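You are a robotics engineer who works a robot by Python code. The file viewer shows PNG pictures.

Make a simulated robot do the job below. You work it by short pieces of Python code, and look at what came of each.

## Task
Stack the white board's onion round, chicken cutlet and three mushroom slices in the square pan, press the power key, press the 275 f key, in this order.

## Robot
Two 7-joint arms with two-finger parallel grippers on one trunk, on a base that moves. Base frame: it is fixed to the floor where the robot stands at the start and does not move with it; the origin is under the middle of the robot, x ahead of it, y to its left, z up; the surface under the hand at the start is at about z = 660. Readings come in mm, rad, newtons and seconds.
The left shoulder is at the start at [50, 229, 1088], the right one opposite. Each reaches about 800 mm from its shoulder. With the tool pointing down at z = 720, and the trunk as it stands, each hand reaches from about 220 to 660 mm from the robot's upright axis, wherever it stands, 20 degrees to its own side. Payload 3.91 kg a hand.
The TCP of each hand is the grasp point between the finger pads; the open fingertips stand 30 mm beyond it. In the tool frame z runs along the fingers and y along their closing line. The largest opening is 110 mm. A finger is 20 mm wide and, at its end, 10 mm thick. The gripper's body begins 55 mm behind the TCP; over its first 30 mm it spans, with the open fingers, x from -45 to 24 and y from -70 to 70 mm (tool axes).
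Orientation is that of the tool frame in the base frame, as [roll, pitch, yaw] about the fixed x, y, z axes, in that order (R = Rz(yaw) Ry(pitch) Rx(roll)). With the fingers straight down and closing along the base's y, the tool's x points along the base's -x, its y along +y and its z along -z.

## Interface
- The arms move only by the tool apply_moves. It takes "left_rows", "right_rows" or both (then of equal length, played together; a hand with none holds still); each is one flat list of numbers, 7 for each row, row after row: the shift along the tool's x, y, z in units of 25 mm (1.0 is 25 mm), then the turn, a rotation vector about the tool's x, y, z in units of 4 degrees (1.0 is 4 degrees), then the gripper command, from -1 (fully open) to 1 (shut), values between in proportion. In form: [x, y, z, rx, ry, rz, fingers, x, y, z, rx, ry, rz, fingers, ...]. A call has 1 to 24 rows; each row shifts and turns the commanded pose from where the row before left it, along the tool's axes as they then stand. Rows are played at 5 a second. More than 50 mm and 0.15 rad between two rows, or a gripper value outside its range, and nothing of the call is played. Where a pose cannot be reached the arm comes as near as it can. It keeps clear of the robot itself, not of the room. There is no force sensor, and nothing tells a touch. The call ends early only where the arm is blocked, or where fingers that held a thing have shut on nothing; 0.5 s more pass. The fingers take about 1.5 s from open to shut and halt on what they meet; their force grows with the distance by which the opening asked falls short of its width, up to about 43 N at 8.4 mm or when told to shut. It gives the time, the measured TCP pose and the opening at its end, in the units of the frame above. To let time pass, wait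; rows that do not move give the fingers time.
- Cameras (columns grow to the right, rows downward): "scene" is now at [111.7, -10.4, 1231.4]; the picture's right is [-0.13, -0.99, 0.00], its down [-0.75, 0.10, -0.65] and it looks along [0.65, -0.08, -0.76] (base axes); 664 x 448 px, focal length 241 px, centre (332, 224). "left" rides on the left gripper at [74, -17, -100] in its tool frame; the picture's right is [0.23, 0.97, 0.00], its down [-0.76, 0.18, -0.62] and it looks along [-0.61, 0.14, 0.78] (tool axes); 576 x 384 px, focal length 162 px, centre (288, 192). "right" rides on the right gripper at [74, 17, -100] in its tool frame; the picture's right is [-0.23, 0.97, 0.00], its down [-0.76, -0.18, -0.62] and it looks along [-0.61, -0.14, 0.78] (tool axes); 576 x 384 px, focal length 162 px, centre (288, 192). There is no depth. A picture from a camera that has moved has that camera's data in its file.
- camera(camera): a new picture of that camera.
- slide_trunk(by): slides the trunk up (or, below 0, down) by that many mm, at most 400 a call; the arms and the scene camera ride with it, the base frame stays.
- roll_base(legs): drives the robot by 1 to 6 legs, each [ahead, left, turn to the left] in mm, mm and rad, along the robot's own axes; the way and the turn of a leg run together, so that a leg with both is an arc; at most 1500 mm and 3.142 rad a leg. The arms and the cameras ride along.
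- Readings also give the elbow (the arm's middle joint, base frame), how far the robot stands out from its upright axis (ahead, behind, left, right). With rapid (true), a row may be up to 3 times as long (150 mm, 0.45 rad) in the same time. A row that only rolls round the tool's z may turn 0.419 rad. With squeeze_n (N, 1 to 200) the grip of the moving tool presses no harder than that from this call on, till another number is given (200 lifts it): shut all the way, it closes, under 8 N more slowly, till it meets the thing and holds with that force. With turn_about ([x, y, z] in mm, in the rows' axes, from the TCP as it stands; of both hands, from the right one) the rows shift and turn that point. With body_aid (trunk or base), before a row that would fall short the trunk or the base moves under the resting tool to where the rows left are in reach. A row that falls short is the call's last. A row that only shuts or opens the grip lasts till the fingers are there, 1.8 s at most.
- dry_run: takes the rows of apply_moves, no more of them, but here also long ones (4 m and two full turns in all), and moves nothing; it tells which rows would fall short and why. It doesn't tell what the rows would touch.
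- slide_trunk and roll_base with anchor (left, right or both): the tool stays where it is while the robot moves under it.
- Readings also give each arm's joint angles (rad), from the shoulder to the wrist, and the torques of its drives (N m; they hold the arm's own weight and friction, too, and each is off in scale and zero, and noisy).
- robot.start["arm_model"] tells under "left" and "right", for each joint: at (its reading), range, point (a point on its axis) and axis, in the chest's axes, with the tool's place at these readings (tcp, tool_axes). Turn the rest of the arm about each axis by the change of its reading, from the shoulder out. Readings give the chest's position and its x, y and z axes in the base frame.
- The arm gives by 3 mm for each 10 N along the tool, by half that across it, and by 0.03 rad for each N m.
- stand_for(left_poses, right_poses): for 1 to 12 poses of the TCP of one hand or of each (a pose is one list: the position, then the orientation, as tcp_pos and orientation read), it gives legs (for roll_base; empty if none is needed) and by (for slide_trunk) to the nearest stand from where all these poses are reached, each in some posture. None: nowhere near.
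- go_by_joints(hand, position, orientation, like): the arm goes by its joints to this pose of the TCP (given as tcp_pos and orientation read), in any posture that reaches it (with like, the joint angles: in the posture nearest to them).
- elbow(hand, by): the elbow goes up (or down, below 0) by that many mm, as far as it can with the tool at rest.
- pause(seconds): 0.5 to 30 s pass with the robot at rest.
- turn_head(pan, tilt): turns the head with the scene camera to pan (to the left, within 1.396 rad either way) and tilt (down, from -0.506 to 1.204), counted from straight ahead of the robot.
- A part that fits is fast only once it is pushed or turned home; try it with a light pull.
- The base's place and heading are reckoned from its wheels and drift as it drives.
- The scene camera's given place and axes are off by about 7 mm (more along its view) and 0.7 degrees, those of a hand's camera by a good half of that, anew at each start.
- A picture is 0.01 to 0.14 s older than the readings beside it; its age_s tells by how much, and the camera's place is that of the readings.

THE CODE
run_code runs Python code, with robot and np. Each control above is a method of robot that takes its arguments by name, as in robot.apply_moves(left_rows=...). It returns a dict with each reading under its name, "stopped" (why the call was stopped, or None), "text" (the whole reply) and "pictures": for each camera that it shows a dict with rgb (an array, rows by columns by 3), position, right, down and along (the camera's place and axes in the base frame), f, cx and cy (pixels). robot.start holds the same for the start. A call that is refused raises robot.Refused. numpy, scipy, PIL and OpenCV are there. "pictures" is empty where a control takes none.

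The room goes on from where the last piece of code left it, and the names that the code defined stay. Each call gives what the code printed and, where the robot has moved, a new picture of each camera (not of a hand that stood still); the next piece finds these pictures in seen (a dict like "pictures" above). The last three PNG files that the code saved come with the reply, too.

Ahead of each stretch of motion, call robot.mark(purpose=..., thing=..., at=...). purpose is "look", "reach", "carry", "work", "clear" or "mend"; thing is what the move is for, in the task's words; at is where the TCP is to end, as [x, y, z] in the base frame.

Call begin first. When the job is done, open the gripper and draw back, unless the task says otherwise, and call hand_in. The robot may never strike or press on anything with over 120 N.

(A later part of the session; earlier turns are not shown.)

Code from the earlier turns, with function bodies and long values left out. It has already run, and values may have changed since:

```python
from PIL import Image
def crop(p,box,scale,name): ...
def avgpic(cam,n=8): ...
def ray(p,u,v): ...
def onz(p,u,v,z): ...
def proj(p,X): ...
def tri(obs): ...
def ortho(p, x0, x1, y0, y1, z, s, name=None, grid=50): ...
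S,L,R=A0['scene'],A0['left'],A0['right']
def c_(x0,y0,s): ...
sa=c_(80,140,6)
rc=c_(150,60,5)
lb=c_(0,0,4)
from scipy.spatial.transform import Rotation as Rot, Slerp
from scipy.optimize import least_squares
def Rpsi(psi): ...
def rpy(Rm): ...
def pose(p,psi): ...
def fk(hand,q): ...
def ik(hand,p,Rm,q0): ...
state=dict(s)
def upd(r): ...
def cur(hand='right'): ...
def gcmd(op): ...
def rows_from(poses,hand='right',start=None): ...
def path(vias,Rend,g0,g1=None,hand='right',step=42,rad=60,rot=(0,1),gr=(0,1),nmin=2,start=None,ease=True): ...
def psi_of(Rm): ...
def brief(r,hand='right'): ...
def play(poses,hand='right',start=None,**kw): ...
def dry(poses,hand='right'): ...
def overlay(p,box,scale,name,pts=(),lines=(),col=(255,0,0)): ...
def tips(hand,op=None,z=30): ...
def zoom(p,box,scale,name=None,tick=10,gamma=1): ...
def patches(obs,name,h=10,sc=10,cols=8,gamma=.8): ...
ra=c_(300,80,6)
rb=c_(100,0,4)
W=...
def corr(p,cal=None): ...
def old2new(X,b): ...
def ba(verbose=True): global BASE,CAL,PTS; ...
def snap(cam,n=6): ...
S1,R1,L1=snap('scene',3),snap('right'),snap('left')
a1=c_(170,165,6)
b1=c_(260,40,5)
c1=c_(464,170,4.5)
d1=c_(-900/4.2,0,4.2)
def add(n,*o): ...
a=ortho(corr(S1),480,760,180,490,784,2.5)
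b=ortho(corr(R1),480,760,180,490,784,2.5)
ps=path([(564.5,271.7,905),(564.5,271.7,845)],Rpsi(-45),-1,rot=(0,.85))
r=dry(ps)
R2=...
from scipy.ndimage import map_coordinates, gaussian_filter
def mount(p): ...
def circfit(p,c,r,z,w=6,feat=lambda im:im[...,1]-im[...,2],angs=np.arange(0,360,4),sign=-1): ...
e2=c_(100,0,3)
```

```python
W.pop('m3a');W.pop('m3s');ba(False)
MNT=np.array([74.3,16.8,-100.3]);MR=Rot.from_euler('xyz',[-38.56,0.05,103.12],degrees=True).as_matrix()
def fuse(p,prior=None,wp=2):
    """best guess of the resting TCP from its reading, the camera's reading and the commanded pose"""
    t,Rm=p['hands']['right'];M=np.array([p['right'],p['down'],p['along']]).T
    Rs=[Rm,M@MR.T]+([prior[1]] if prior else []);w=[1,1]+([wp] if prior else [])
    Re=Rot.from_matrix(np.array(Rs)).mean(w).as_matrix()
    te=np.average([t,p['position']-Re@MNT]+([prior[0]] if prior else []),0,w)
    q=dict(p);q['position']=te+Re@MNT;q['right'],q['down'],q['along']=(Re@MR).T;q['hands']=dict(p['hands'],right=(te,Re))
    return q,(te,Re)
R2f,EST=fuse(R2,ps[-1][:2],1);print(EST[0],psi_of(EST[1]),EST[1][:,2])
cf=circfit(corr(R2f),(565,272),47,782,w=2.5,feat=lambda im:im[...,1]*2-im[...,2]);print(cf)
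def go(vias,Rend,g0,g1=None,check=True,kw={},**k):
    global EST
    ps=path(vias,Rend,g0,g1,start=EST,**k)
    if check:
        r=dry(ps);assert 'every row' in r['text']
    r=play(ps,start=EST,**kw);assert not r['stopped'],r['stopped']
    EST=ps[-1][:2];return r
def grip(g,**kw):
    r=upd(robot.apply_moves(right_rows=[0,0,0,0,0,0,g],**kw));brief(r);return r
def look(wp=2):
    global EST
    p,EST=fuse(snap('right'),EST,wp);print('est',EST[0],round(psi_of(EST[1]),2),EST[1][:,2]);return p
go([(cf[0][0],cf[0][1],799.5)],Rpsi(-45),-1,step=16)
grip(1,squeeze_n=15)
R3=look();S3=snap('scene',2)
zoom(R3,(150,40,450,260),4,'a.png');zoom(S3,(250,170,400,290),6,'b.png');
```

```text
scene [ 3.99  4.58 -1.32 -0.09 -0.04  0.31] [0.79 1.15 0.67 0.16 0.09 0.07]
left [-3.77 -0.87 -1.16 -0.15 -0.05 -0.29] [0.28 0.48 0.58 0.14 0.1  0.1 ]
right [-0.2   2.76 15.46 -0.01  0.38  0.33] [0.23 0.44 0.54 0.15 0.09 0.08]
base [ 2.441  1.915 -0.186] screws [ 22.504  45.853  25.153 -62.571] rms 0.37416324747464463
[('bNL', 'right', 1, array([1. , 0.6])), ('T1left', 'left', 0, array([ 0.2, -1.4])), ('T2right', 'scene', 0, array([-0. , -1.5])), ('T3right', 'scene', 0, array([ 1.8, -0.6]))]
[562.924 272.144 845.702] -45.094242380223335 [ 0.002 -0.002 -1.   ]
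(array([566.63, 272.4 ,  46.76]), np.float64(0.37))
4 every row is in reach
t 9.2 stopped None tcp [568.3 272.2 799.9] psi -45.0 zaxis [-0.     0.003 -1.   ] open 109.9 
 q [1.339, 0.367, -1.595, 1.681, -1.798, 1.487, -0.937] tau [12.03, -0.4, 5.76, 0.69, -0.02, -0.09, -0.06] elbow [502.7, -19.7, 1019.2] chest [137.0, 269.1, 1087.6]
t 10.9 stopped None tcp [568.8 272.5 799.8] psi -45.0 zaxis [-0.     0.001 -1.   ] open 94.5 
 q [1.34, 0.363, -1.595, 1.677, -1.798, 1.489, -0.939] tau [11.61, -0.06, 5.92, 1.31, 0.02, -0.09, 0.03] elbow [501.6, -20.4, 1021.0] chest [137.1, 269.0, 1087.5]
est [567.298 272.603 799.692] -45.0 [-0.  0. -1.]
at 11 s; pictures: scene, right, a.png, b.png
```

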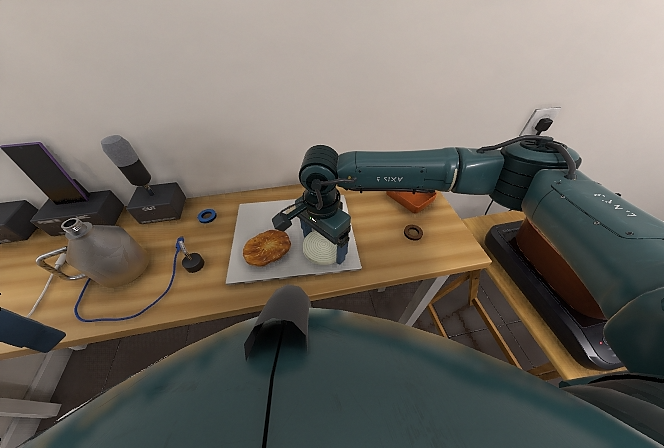

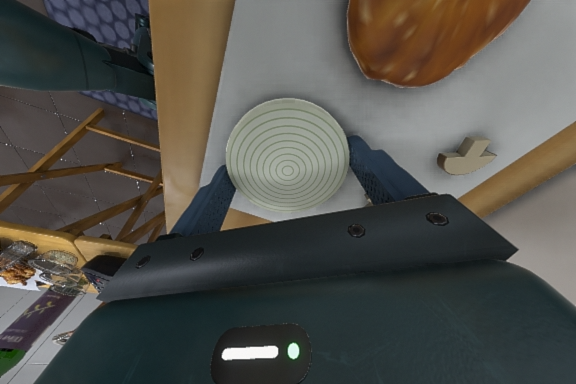

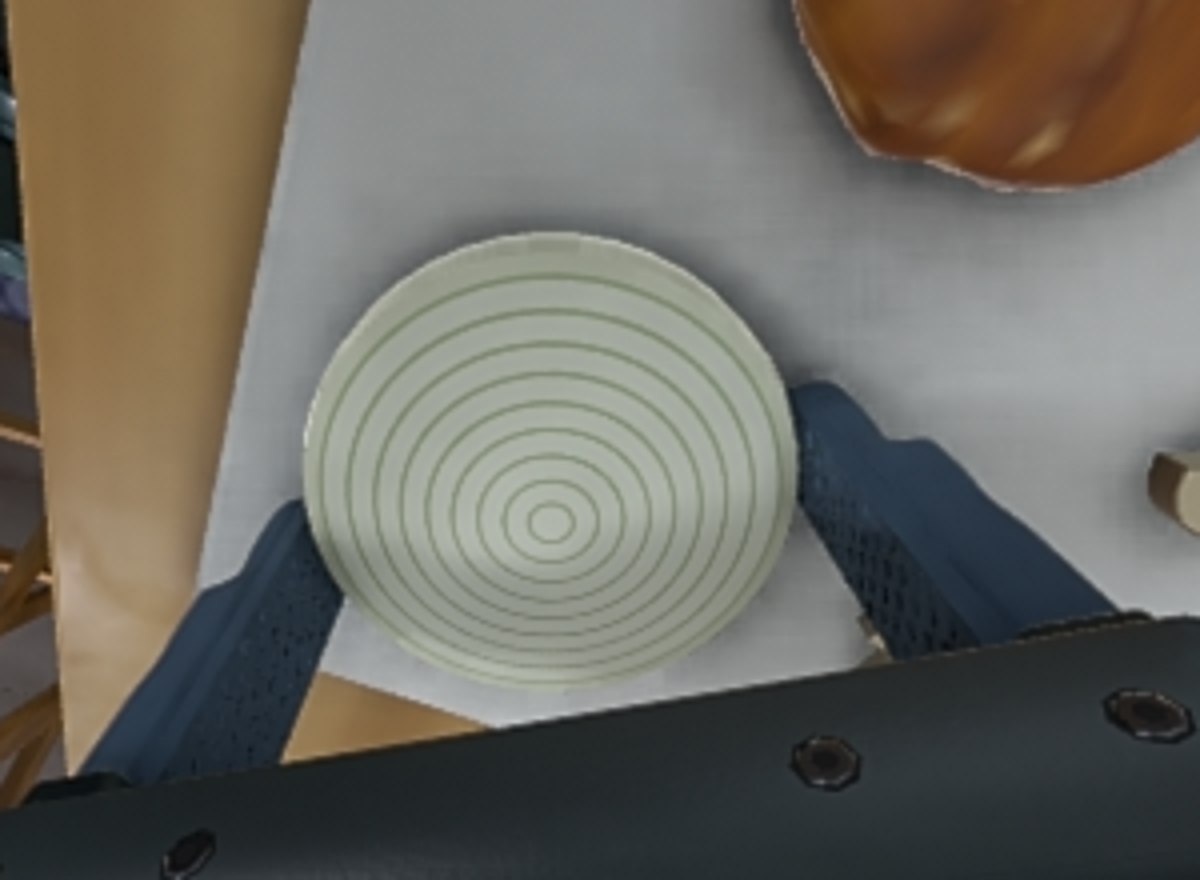

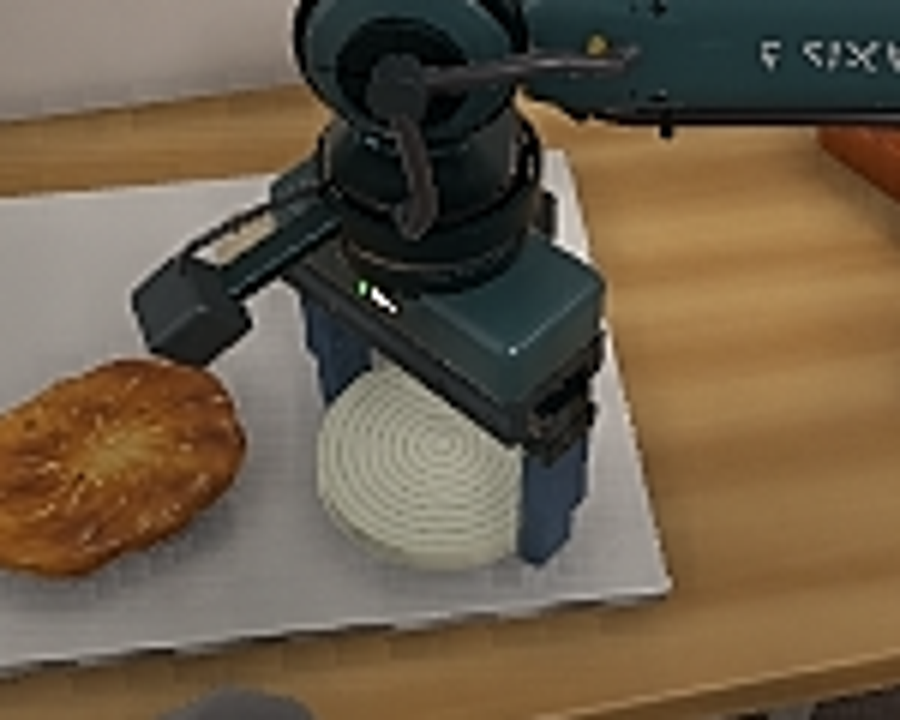

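```python
for z in(784,782,780): print(z,circfit(corr(R3),(567,272),47,z,w=2.5,feat=lambda im:im[...,1]*2-im[...,2]))
p0=EST[0].copy()
robot.mark(purpose='carry',thing='onion round',at=[527,-345,752])
go([(p0[0],p0[1],890),(527,-345,890),(527,-345,790)],Rpsi(-65),1,rot=(.1,.85),rad=70)
R4=look();S4=snap('scene',2)
zoom(R4,(0,0,576,300),2.5,'a.png');zoom(S4,(464,130,664,380),4,'b.png')
Image.fromarray(np.hstack([ortho(corr(p),370,690,-510,-190,720,2) for p in (R,R4,R1)])).save('c.png')
```

```text
784 (array([566.56, 273.64,  45.93]), np.float64(0.39))
782 (array([567.22, 273.07,  46.64]), np.float64(0.28))
780 (array([567.76, 272.21,  47.42]), np.float64(0.43))
21 every row is in reach
time: 13.1
left_tcp_pos: [351.6, 611.6, 984.8]
left_orientation: [3.137, -0.001, 2.71]
left_opening: 109.9
left_joint angles: [1.691, 1.613, -1.276, 2.492, 1.901, -1.822, 0.398]
left_joint torques: [3.72, -1.83, 5.8, -1.76, -0.03, 0.12, -0.04]
left_elbow: [141.9, 811.8, 1093.0]
right_tcp_pos: [557.8, 60.8, 890.4]
right_orientation: [3.137, -0.005, 2.237]
right_opening: 79.4
right_joint angles: [1.456, 1.051, -1.463, 2.047, -1.613, 1.6, -1.15]
right_joint torques: [9.41, 1.03, 6.78, 0.6, 0.08, -0.06, -0.03]
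right_elbow: [401.4, -195.5, 1070.2]
right joints allow a turn about the tool's z of: [4.014, -1.745]
trunk travel left (down, up): [-307.0, 196.0]
robot x, y, heading: [137.8, 264.9, 0.092]
stands out: [461.0, 295.0, 602.0, 551.0]
chest position: [137.3, 269.1, 1087.5]
chest axes: [[0.9958, 0.091, 0.0], [-0.091, 0.9958, 0.0], [0.0, 0.0, 1.0]]
head pan, tilt: [-0.126, 0.86]
stopped in row 9 (right hand): the held thing left the tool; the commanded pose is now the measured one
t 13.1 stopped stopped in row 9 (right hand): the held thing left the tool; the commanded pose is now the measured one tcp [557.8  60.8 890.4] psi -51.8 zaxis [ 0.001  0.007 -1.   ] open 79.4 
 q [1.456, 1.051, -1.463, 2.047, -1.613, 1.6, -1.15] tau [9.41, 1.03, 6.78, 0.6, 0.08, -0.06, -0.03] elbow [401.4, -195.5, 1070.2] chest [137.3, 269.1, 1087.5]
Traceback (most recent call last):
  File "code16", line 5, in <module>
    go([(p0[0],p0[1],890),(527,-345,890),(527,-345,790)],Rpsi(-65),1,rot=(.1,.85),rad=70)
    ~~^^^^^^^^^^^^^^^^^^^^^^^^^^^^^^^^^^^^^^^^^^^^^^^^^^^^^^^^^^^^^^^^^^^^^^^^^^^^^^^^^^^
  File "code15", line 19, in go
    r=play(ps,start=EST,**kw);assert not r['stopped'],r['stopped']
                                     ^^^^^^^^^^^^^^^^
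AssertionError: stopped in row 9 (right hand): the held thing left the tool; the commanded pose is now the measured one
at 13 s; pictures: scene, right
```

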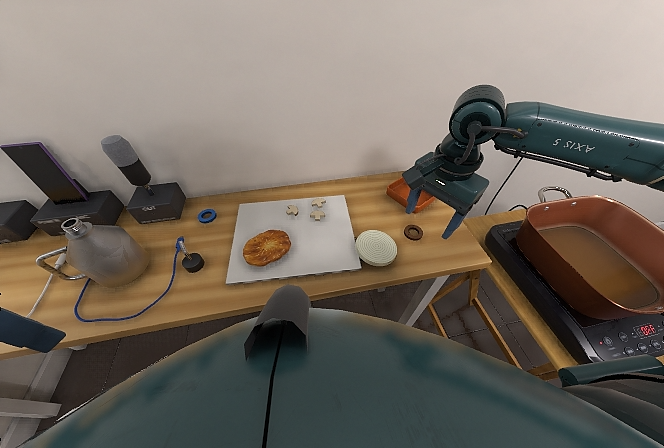

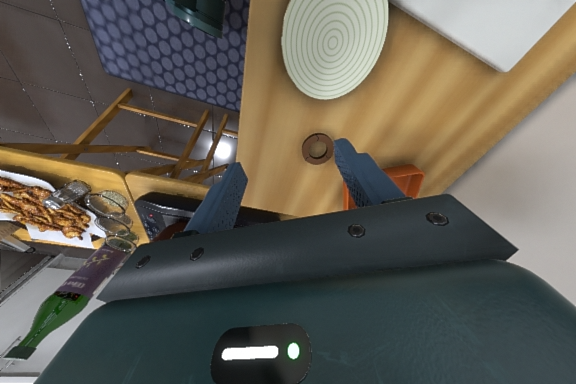

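```python
EST=cur()
R4=look(0.01);S4=snap('scene',2);print(state['time'],state['right_opening'])
zoom(R4,(230,0,530,200),4,'a.png');zoom(S4,(320,190,450,290),8,'b.png')
Image.fromarray(np.hstack([ortho(corr(p),470,690,20,260,772,3) for p in (R4,S4)])).save('c.png')
print(tri([(corr(R4),332.5,42.5),(corr(S4),376.3,245.8)]))
```

```text
est [558.328  60.382 889.889] -51.9 [-0.001  0.006 -1.   ]
13.1 79.4
(array([564.3, 151.8, 773.8]), [array([ 0.7, -0.5]), array([0.2, 0.2])])
at 18 s; pictures: a.png, b.png, c.png
```

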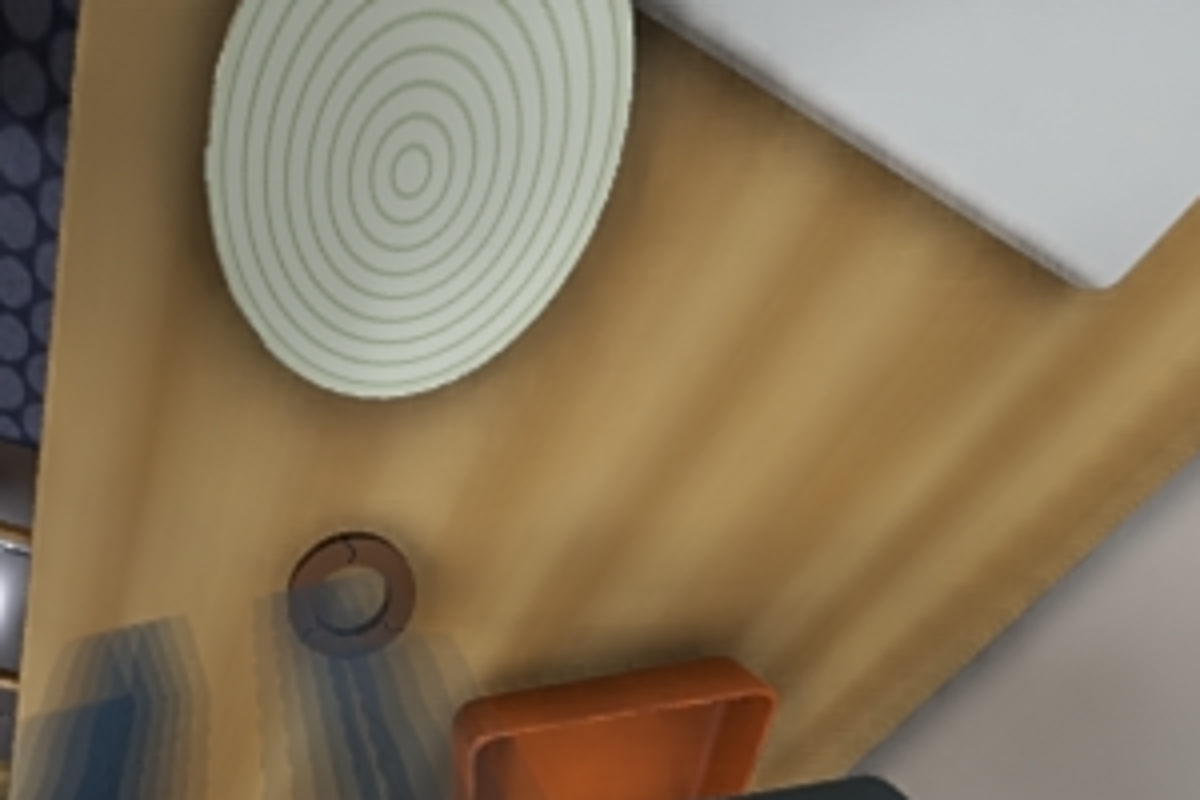

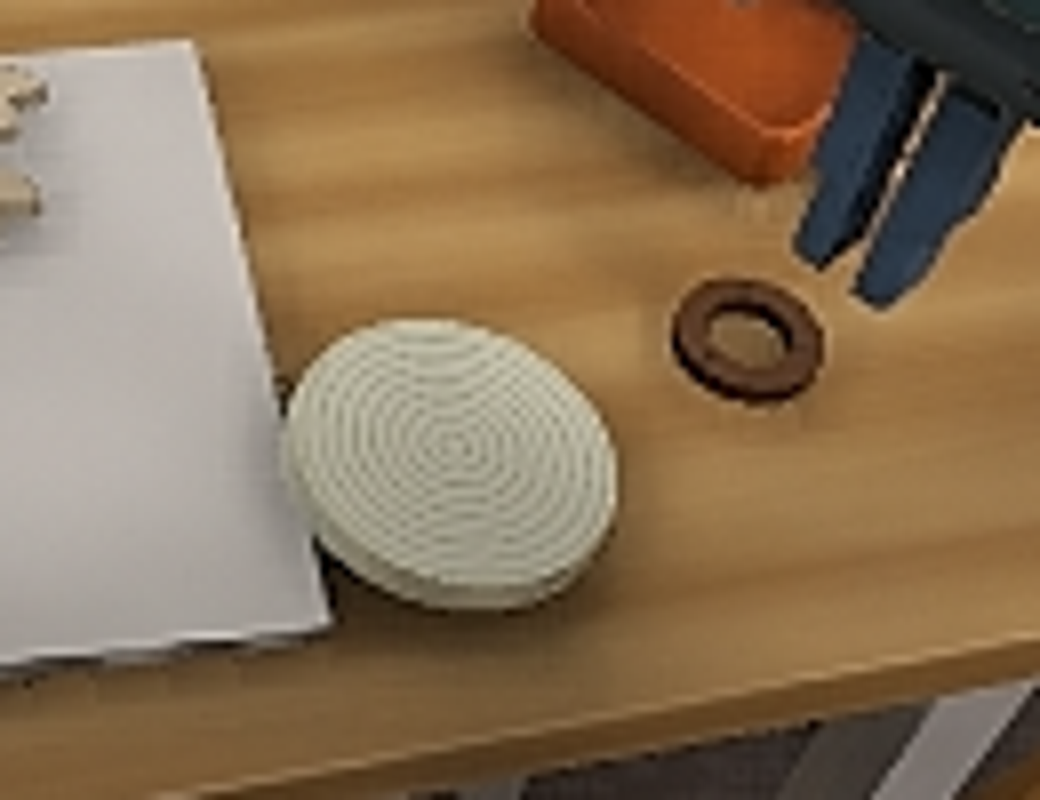

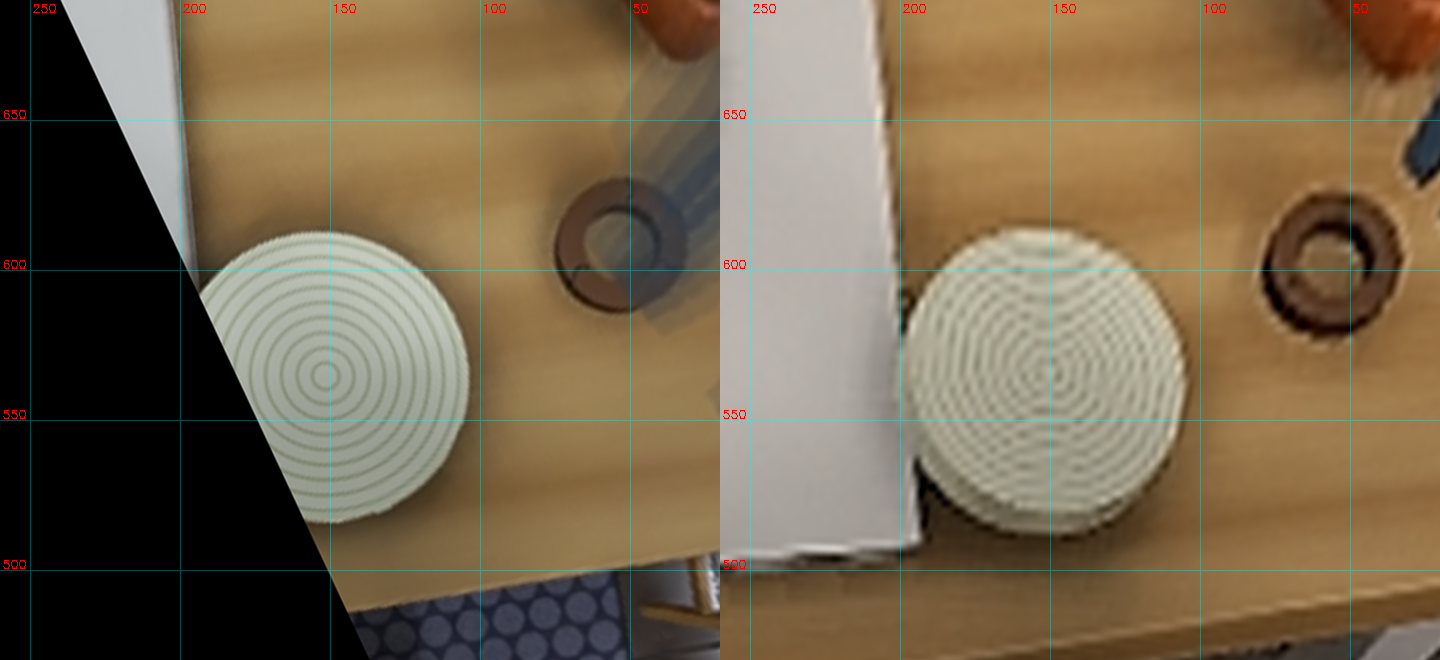

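```python
def ringpts(p,c,n=np.array([0,0,1.]),angs=np.arange(0,360,5)):
    F=gaussian_filter(p['rgb'][...,2],.4);rr=np.arange(2,46,.05);e1=np.cross([0,1,0],n);e1/=np.linalg.norm(e1);e2_=np.cross(n,e1);out=[]
    from scipy.signal import find_peaks
    for a in np.radians(angs):
        X=np.array(c)+np.outer(rr*np.cos(a),e1)+np.outer(rr*np.sin(a),e2_);uv=proj(p,X)
        v=map_coordinates(F,[uv[:,1]-.5,uv[:,0]-.5],order=3,mode='nearest');pk,_=find_peaks(-v,prominence=5,distance=50)
        out+=[(rr[i],*uv[i]) for i in pk if uv[i,1]>2]
    return np.array(out)
def onionfit(p,c,d=None):
    c=np.array(c,float);n=np.array([0,0,1.]);d=d or RD
    for it in range(3):
        o=ringpts(p,c,n);k=np.round(o[:,0]/d);o=o[(k>0)&(k<10)];k=k[(k>0)&(k<10)];D=np.array([ray(p,u,v)[1] for _,u,v in o]);O=np.array(p['position'])
        def f(x):
            nn=np.array([x[3],x[4],1]);X=O+D*(((x[:3]-O)@nn)/(D@nn))[:,None];return np.linalg.norm(X-x[:3],axis=1)-k*d
        r=least_squares(f,np.r_[c,n[:2]],loss='cauchy',f_scale=.2);c=r.x[:3];n=np.r_[r.x[3:],1];n/=np.linalg.norm(n)
    return c,n,np.median(abs(r.fun)).round(2),len(o)
o=ringpts(corr(R3),(567.2,273.1,782));k=np.round(o[:,0]/4.7);print([np.median(o[k==i,0]).round(2) for i in range(1,10)])
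RD=np.median(o[k>3,0]/k[k>3]);print(RD)
print(onionfit(corr(R3),(567.2,273.1,782)));print(onionfit(corr(R2f),(566.6,272.4,782)));print(onionfit(corr(R4),(564.5,152,774)))
r=robot.camera(camera='right');print(r['text'])
zoom(R,(485,120,576,185),14,'a.png');zoom(S4,(350,222,404,274),18,'b.png');
```

```text
[np.float64(4.1), np.float64(8.95), np.float64(13.9), np.float64(18.85), np.float64(23.65), np.float64(28.6), np.float64(33.37), np.float64(38.3), np.float64(43.37)]
4.7699999999999845
(array([567.723, 272.178, 782.075]), array([-0.   , -0.007,  1.   ]), np.float64(0.21), 648)
(array([567.331, 271.473, 782.175]), array([ 0.002, -0.007,  1.   ]), np.float64(0.21), 648)
(array([563.427, 150.422, 778.164]), array([-0.039, -0.091,  0.995]), np.float64(0.21), 577)
taken
at 18 s; pictures: a.png, b.png
```

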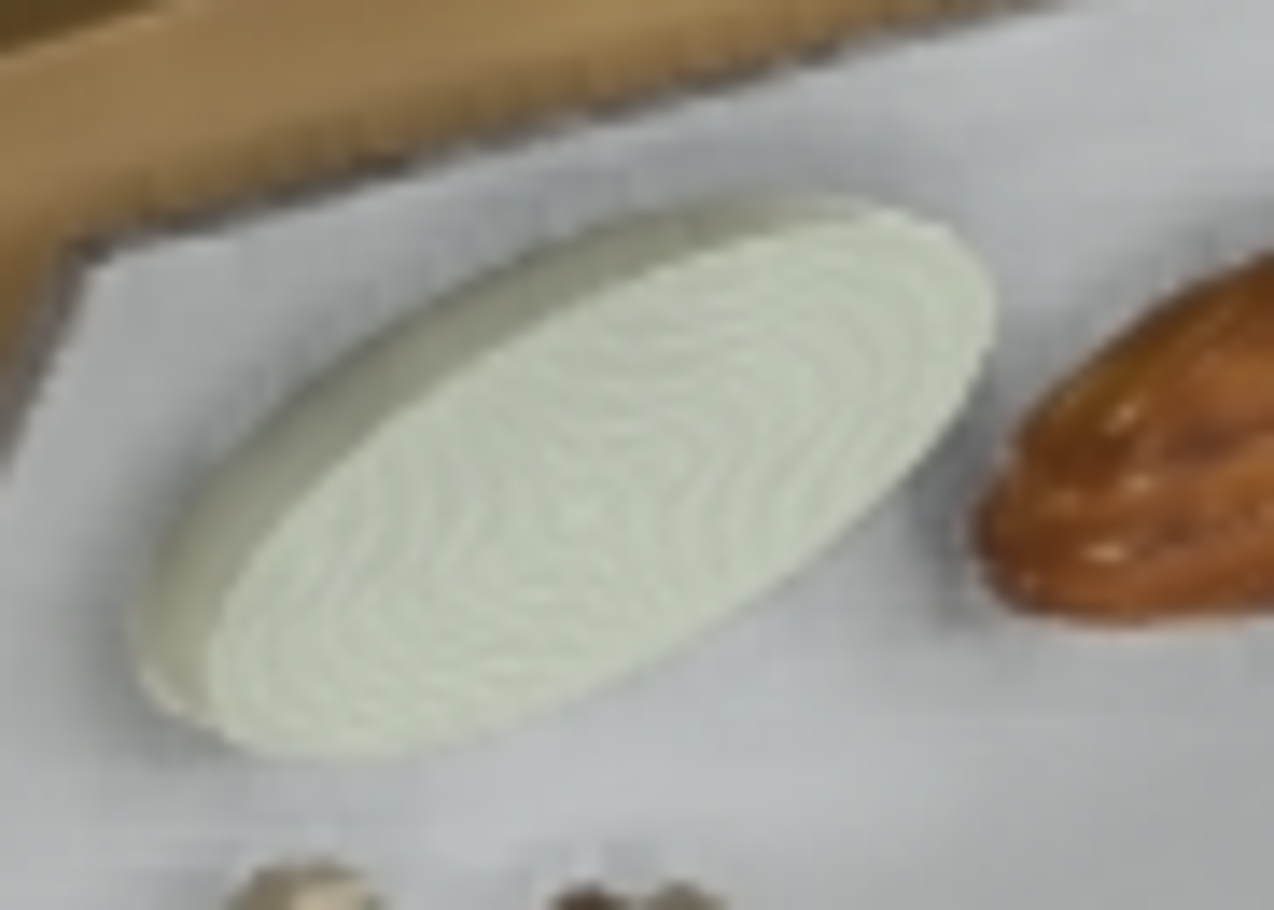

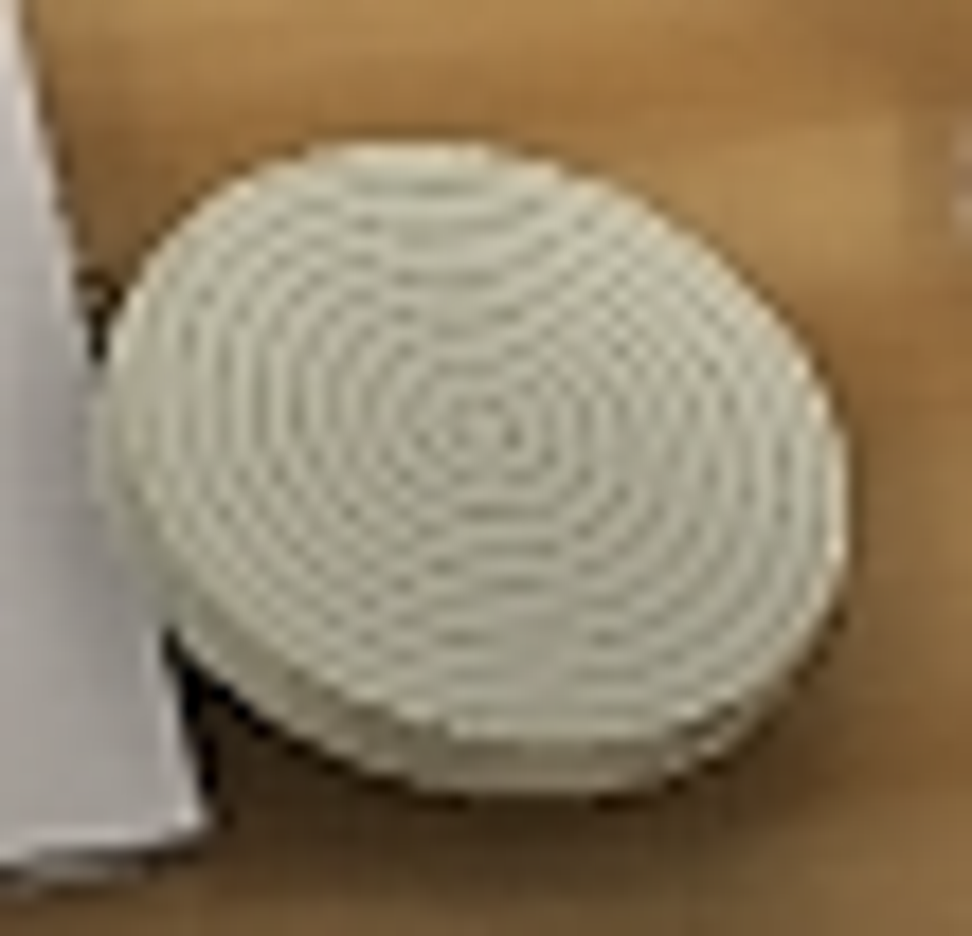

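```python
def Rn(psi,n):
    n=np.array(n,float);n/=np.linalg.norm(n);ax=np.cross([0,0,1],n);s_=np.linalg.norm(ax)
    return Rot.from_rotvec(ax/max(s_,1e-9)*np.arcsin(s_)).as_matrix()@Rpsi(psi)
nO=np.array([-0.039,-0.086,.995]);cO=np.array([563.4,151,777])
robot.mark(purpose='mend',thing='onion round',at=[563,150,793])
go([cO+nO*95,cO+nO*58],Rn(-100,nO),-1,rot=(0,.9),rad=30,kw=dict(squeeze_n=200))
R5=look(1);S5=snap('scene',2)
of=onionfit(corr(R5),cO);print(of)
add('bFR',(R4,230+1103/4,291/4))
zoom(R5,(100,0,576,260),3,'a.png')
circ=lambda c,r,z:[(c[0]+r*np.cos(a),c[1]+r*np.sin(a),z) for a in np.linspace(0,2*np.pi,60)]
cc=onz(corr(R),*ra(1366,456),782);print(cc)
overlay(corr(R),(485,120,576,185),14,'b.png',lines=[circ(cc,47.3,782),circ(cc,47.3,767)]);
```

```text
8 every row is in reach
t 20.0 stopped None tcp [561.3 144.2 832. ] psi -99.8 zaxis [ 0.037  0.086 -0.996] open 109.4 
 q [1.312, 0.834, -1.482, 2.007, -1.78, 1.457, -0.14] tau [10.49, 1.2, 6.59, 0.99, 0.0, -0.19, -0.02] elbow [442.8, -150.1, 1030.1] chest [137.3, 269.1, 1087.5]
est [560.464 144.798 833.694] -99.87 [ 0.038  0.086 -0.996]
(array([563.56 , 150.736, 778.311]), array([ 0.007, -0.111,  0.994]), np.float64(0.23), 648)
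[569.112 276.306 782.   ]
at 20 s; pictures: scene, right, a.png, b.png
```

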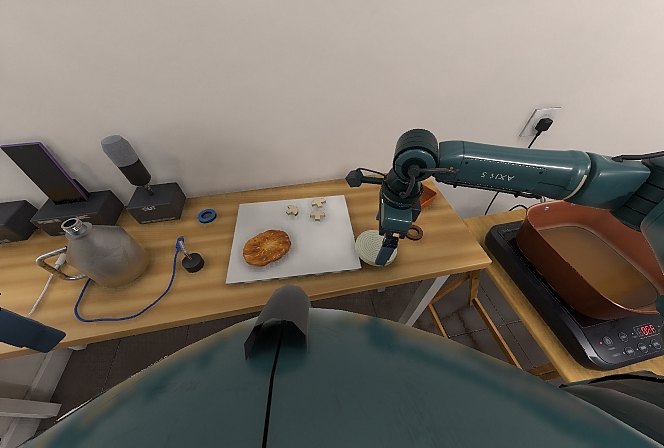

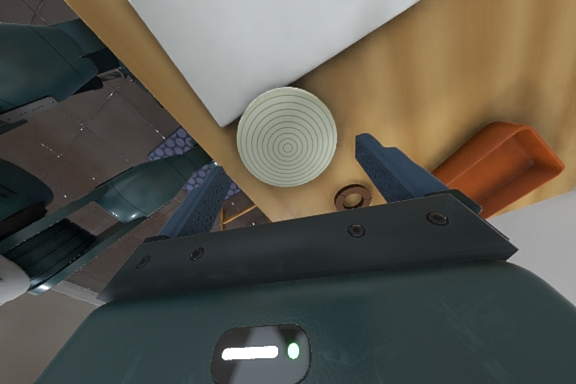

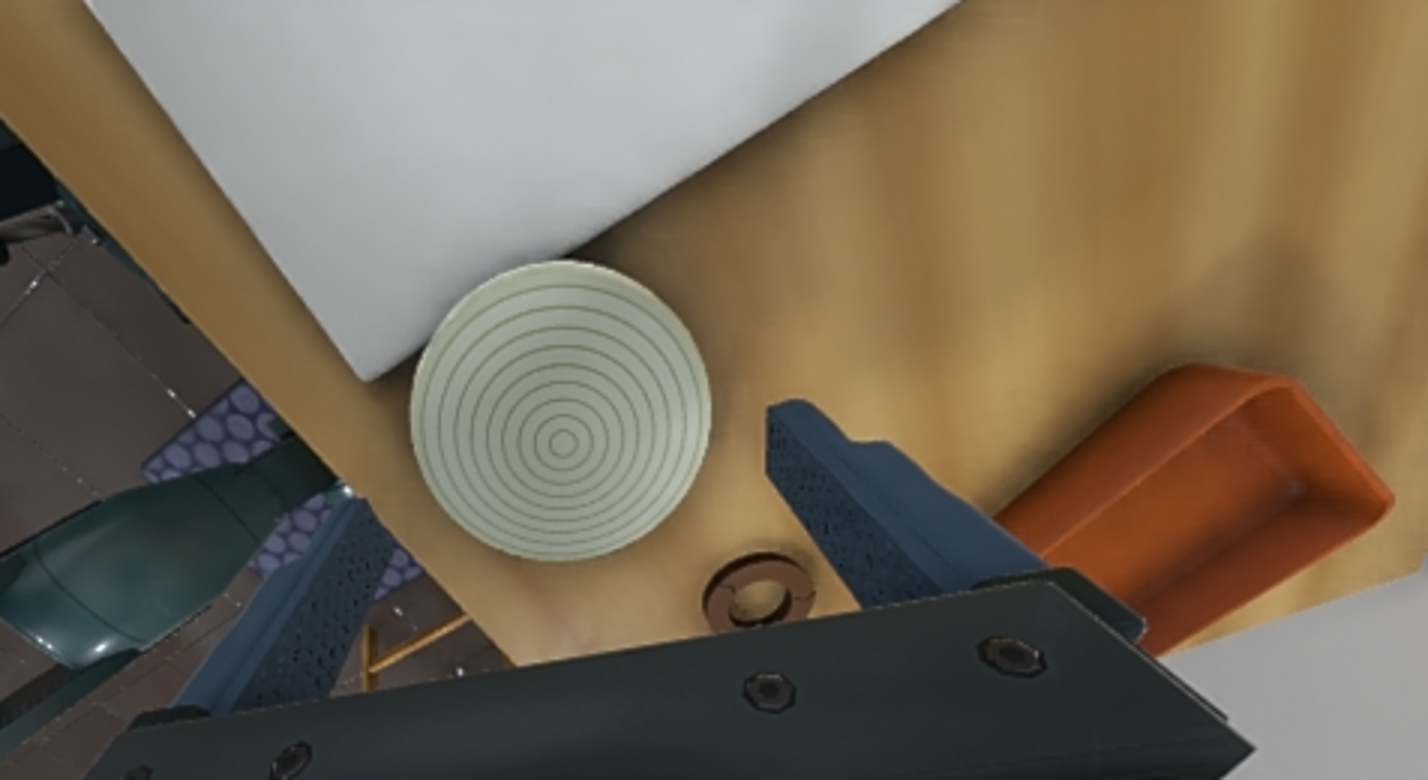

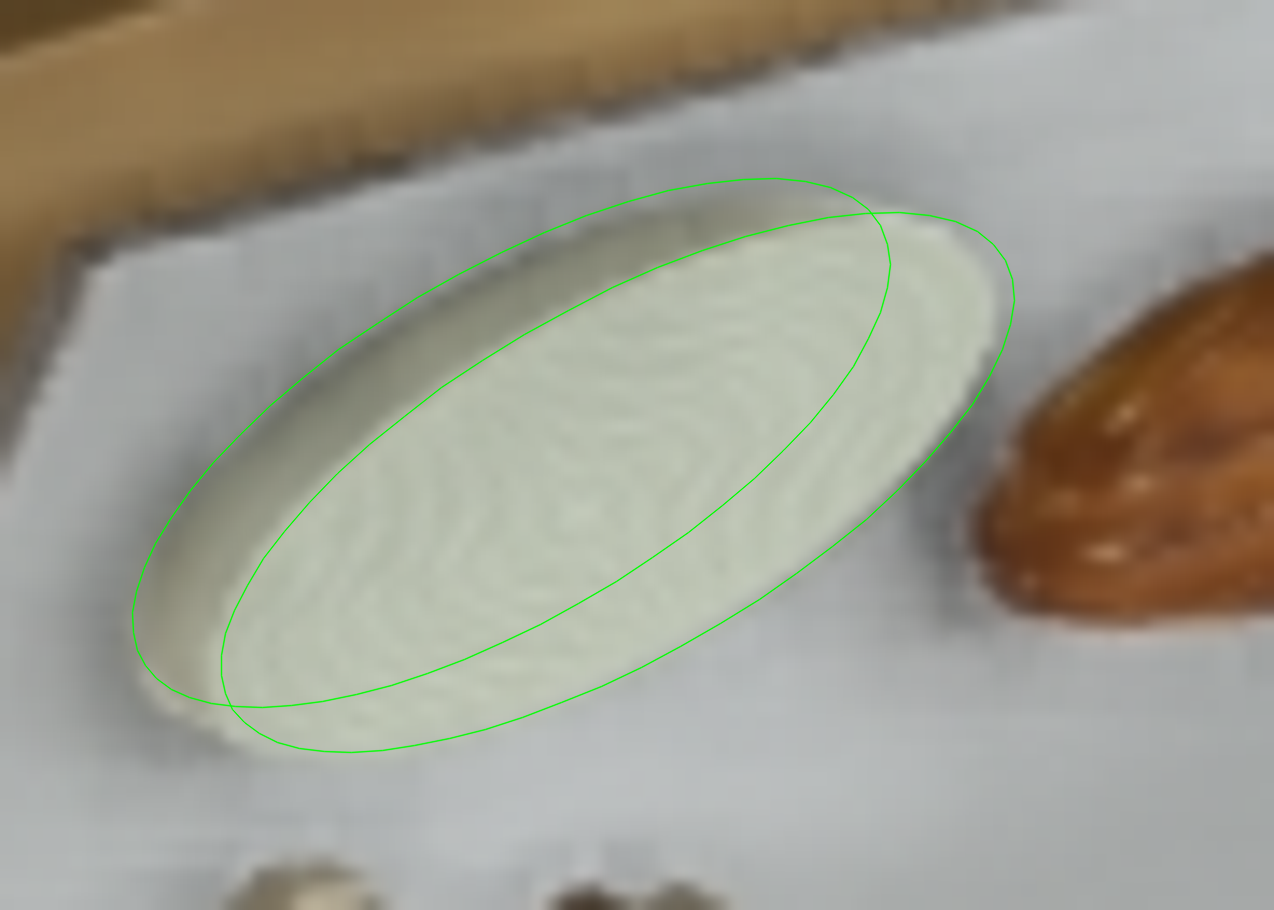

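```python
add('bNR',(R5,*e2(364,382)));ba(False);print(PTS['bNR'],PTS['bFR'],PTS['bNL'],PTS['bFL'],PTS['onion'])
nO=np.array([0.008,-0.104,.9945]);cO=np.array([563.4,151,778])
go([cO+nO*16],Rn(-92,nO),-1,step=16,rot=(0,.6))
grip(1,squeeze_n=200)
R6=look()
def inhand(p,c0=(0,0,16.5)):
    t,Rm=p['hands']['right'];c,n,e,k=onionfit(corr(p),t+Rm@np.array(c0));print('in hand',Rm.T@(c-t),Rm.T@n,e,k,'world',c,n)
inhand(R6)
go([EST[0]+[0,0,22]],Rpsi(-92),1,step=10)
R7=look();inhand(R7);S7=snap('scene',2)
Image.fromarray(np.hstack([zoom(R6,(170,70,420,240),3.5),zoom(R7,(170,70,420,240),3.5)])).save('a.png');zoom(S7,(330,190,440,280),9,'b.png');
```

```text
scene [ 3.68  4.72 -1.83 -0.1   0.03  0.29] [0.76 0.9  0.63 0.11 0.08 0.07]
left [-3.53 -0.97 -1.45 -0.16 -0.13 -0.31] [0.27 0.41 0.57 0.11 0.1  0.09]
right [-0.2   2.58 15.08 -0.04  0.28  0.3 ] [0.23 0.37 0.52 0.1  0.07 0.07]
base [ 2.624  2.452 -0.18 ] screws [ 22.978  45.721  25.091 -62.856] rms 0.3834316949204582
[('T2right', 'right', 0, array([1. , 0.9])), ('T4right', 'right', 0, array([-0.5,  1.2])), ('T1left', 'left', 0, array([ 0.3, -1.2])), ('T2right', 'scene', 0, array([-0.5, -1.5])), ('T3right', 'scene', 0, array([ 1.5, -0.6])), ('T4left', 'scene', 0, array([ 0.4, -1.1]))]
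[511.443 191.027 765.87 ] [750.434 212.704 763.626] [485.592 478.162 767.949] [721.039 499.036 767.776] [564.904 271.51  782.998]
3 every row is in reach
t 20.9 stopped None tcp [564.9 151.8 793.8] psi -92.0 zaxis [-0.008  0.101 -0.995] open 109.4 
 q [1.269, 0.798, -1.543, 1.918, -1.792, 1.374, -0.319] tau [10.7, 1.11, 6.6, 1.42, -0.01, -0.13, 0.0] elbow [448.6, -142.5, 1016.9] chest [137.3, 269.1, 1088.0]
t 21.9 stopped None tcp [564.9 151.8 793.7] psi -92.0 zaxis [-0.007  0.101 -0.995] open 94.5 
 q [1.269, 0.798, -1.543, 1.918, -1.792, 1.374, -0.319] tau [11.04, 1.21, 6.65, 1.45, 0.06, -0.11, 0.01] elbow [448.6, -142.5, 1016.9] chest [137.3, 269.1, 1088.0]
est [563.604 150.262 793.764] -92.0 [-0.008  0.102 -0.995]
in hand [-1.226 -0.146 16.256] [-0.013  0.002 -1.   ] 0.23 648 world [563.29  150.713 777.47 ] [ 0.009 -0.115  0.993]
3 every row is in reach
t 23.0 stopped None tcp [564.5 151.6 816.6] psi -92.1 zaxis [-0.001  0.004 -1.   ] open 94.5 
 q [1.333, 0.754, -1.546, 1.93, -1.778, 1.497, -0.264] tau [11.6, 0.69, 6.89, 1.07, -0.04, -0.12, -0.05] elbow [455.6, -128.9, 1033.0] chest [137.3, 269.0, 1088.0]
est [563.754 150.497 816.169] -92.02 [-0.001  0.002 -1.   ]
in hand [-1.222 -0.15  16.259] [-0.013 -0.    -1.   ] 0.22 638 world [563.548 149.318 799.908] [ 0.    -0.015  1.   ]
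at 23 s; pictures: scene, right, a.png, b.png
```

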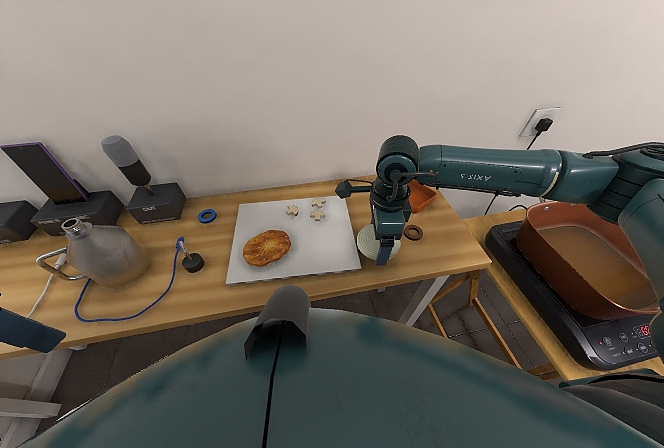

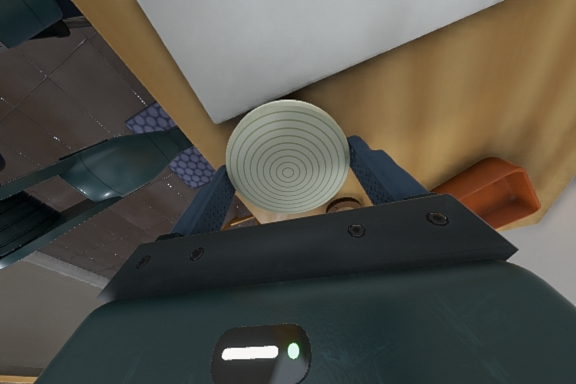

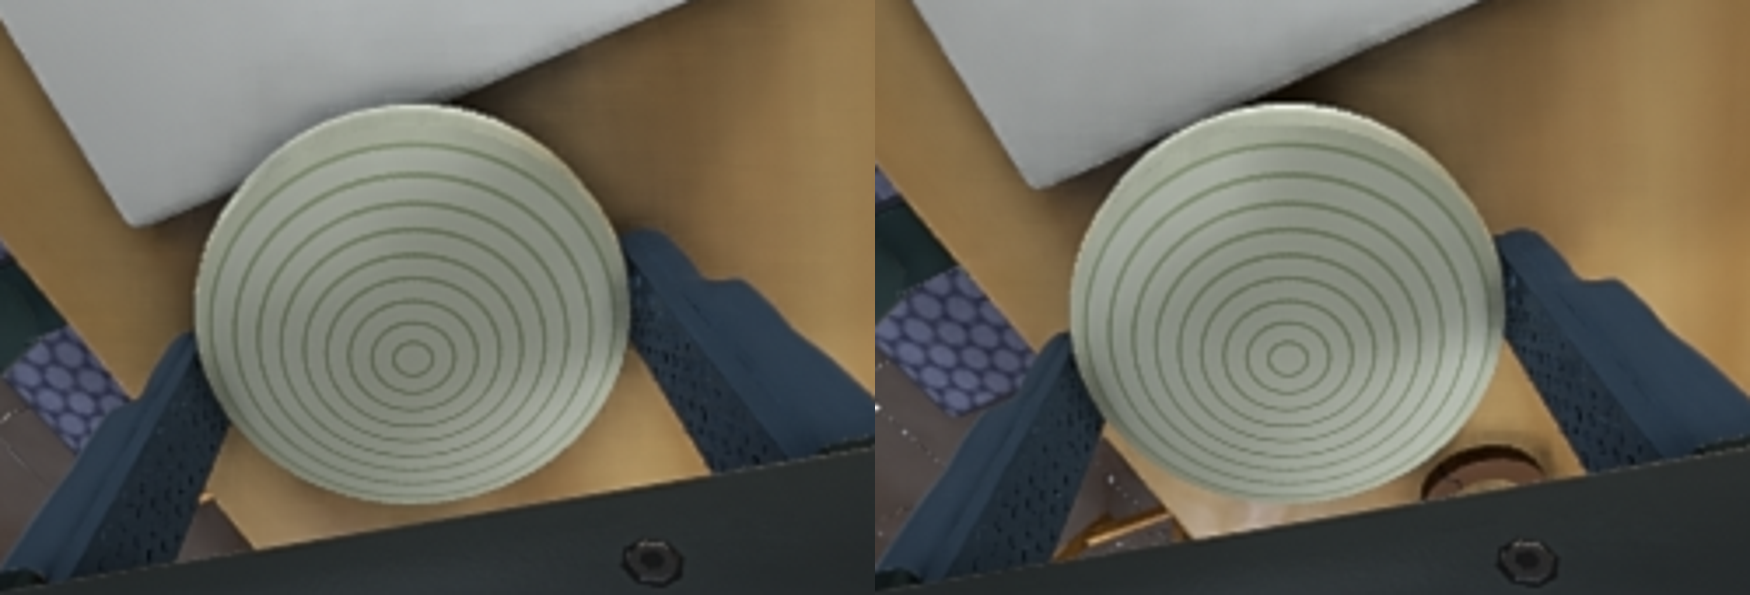

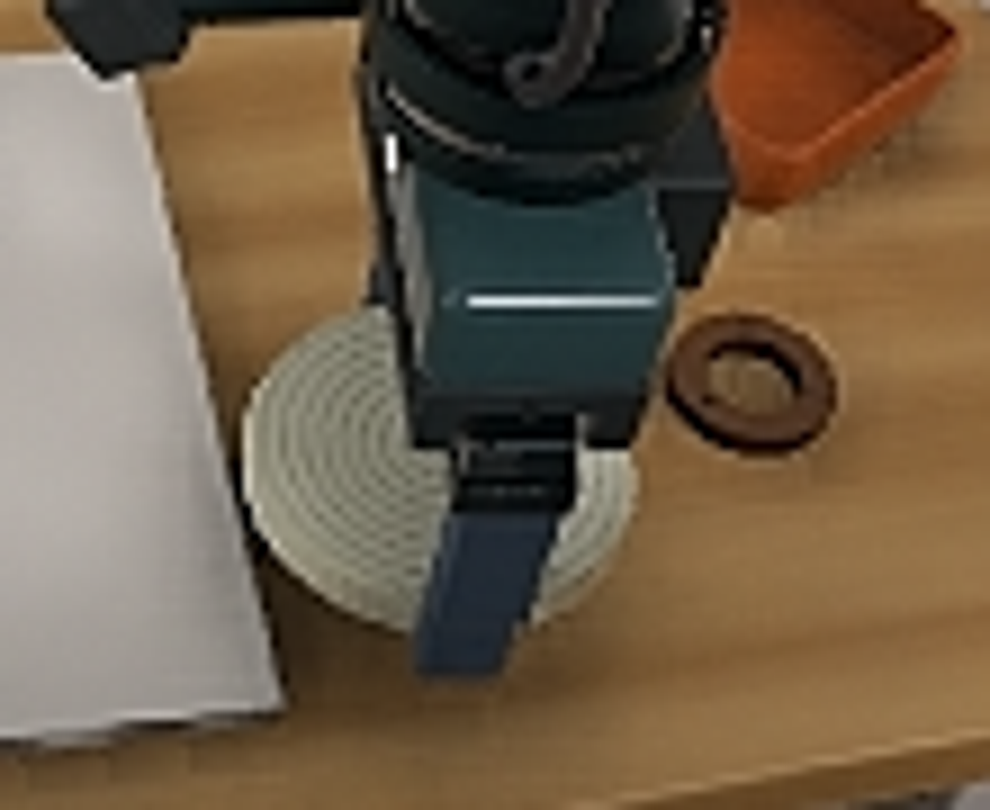

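```python
p0=EST[0].copy()
robot.mark(purpose='carry',thing='onion round',at=[527,-345,751])
go([(p0[0]-3,p0[1]-50,878),(527,-345,878),(527,-345,785)],Rpsi(-81),1,rot=(.1,.85),rad=60,step=27)
R8=look(1);S8=snap('scene',2);inhand(R8)
zoom(R8,(0,0,576,300),2.5,'a.png');zoom(S8,(464,130,664,380),4,'b.png')
Image.fromarray(np.hstack([ortho(corr(p),370,690,-510,-190,720,2) for p in (R,R8,R1)])).save('c.png')
```

```text
24 every row is in reach
t 28.4 stopped None tcp [ 527.3 -344.2  783.7] psi -81.3 zaxis [-0.002 -0.    -1.   ] open 94.5 
 q [1.11, 1.555, -1.494, 1.255, -1.456, 1.206, -1.953] tau [6.28, 5.98, 6.59, -1.03, -0.06, 0.1, 0.03] elbow [260.3, -260.7, 1079.1] chest [137.3, 269.0, 1088.0]
est [ 527.024 -344.924  783.823] -81.21 [-0.002 -0.001 -1.   ]
in hand [-1.207 -0.161 16.356] [-0.011 -0.005 -1.   ] 0.23 627 world [ 527.021 -346.155  767.468] [-0.002 -0.01   1.   ]
at 28 s; pictures: scene, right, a.png, b.png, c.png
```

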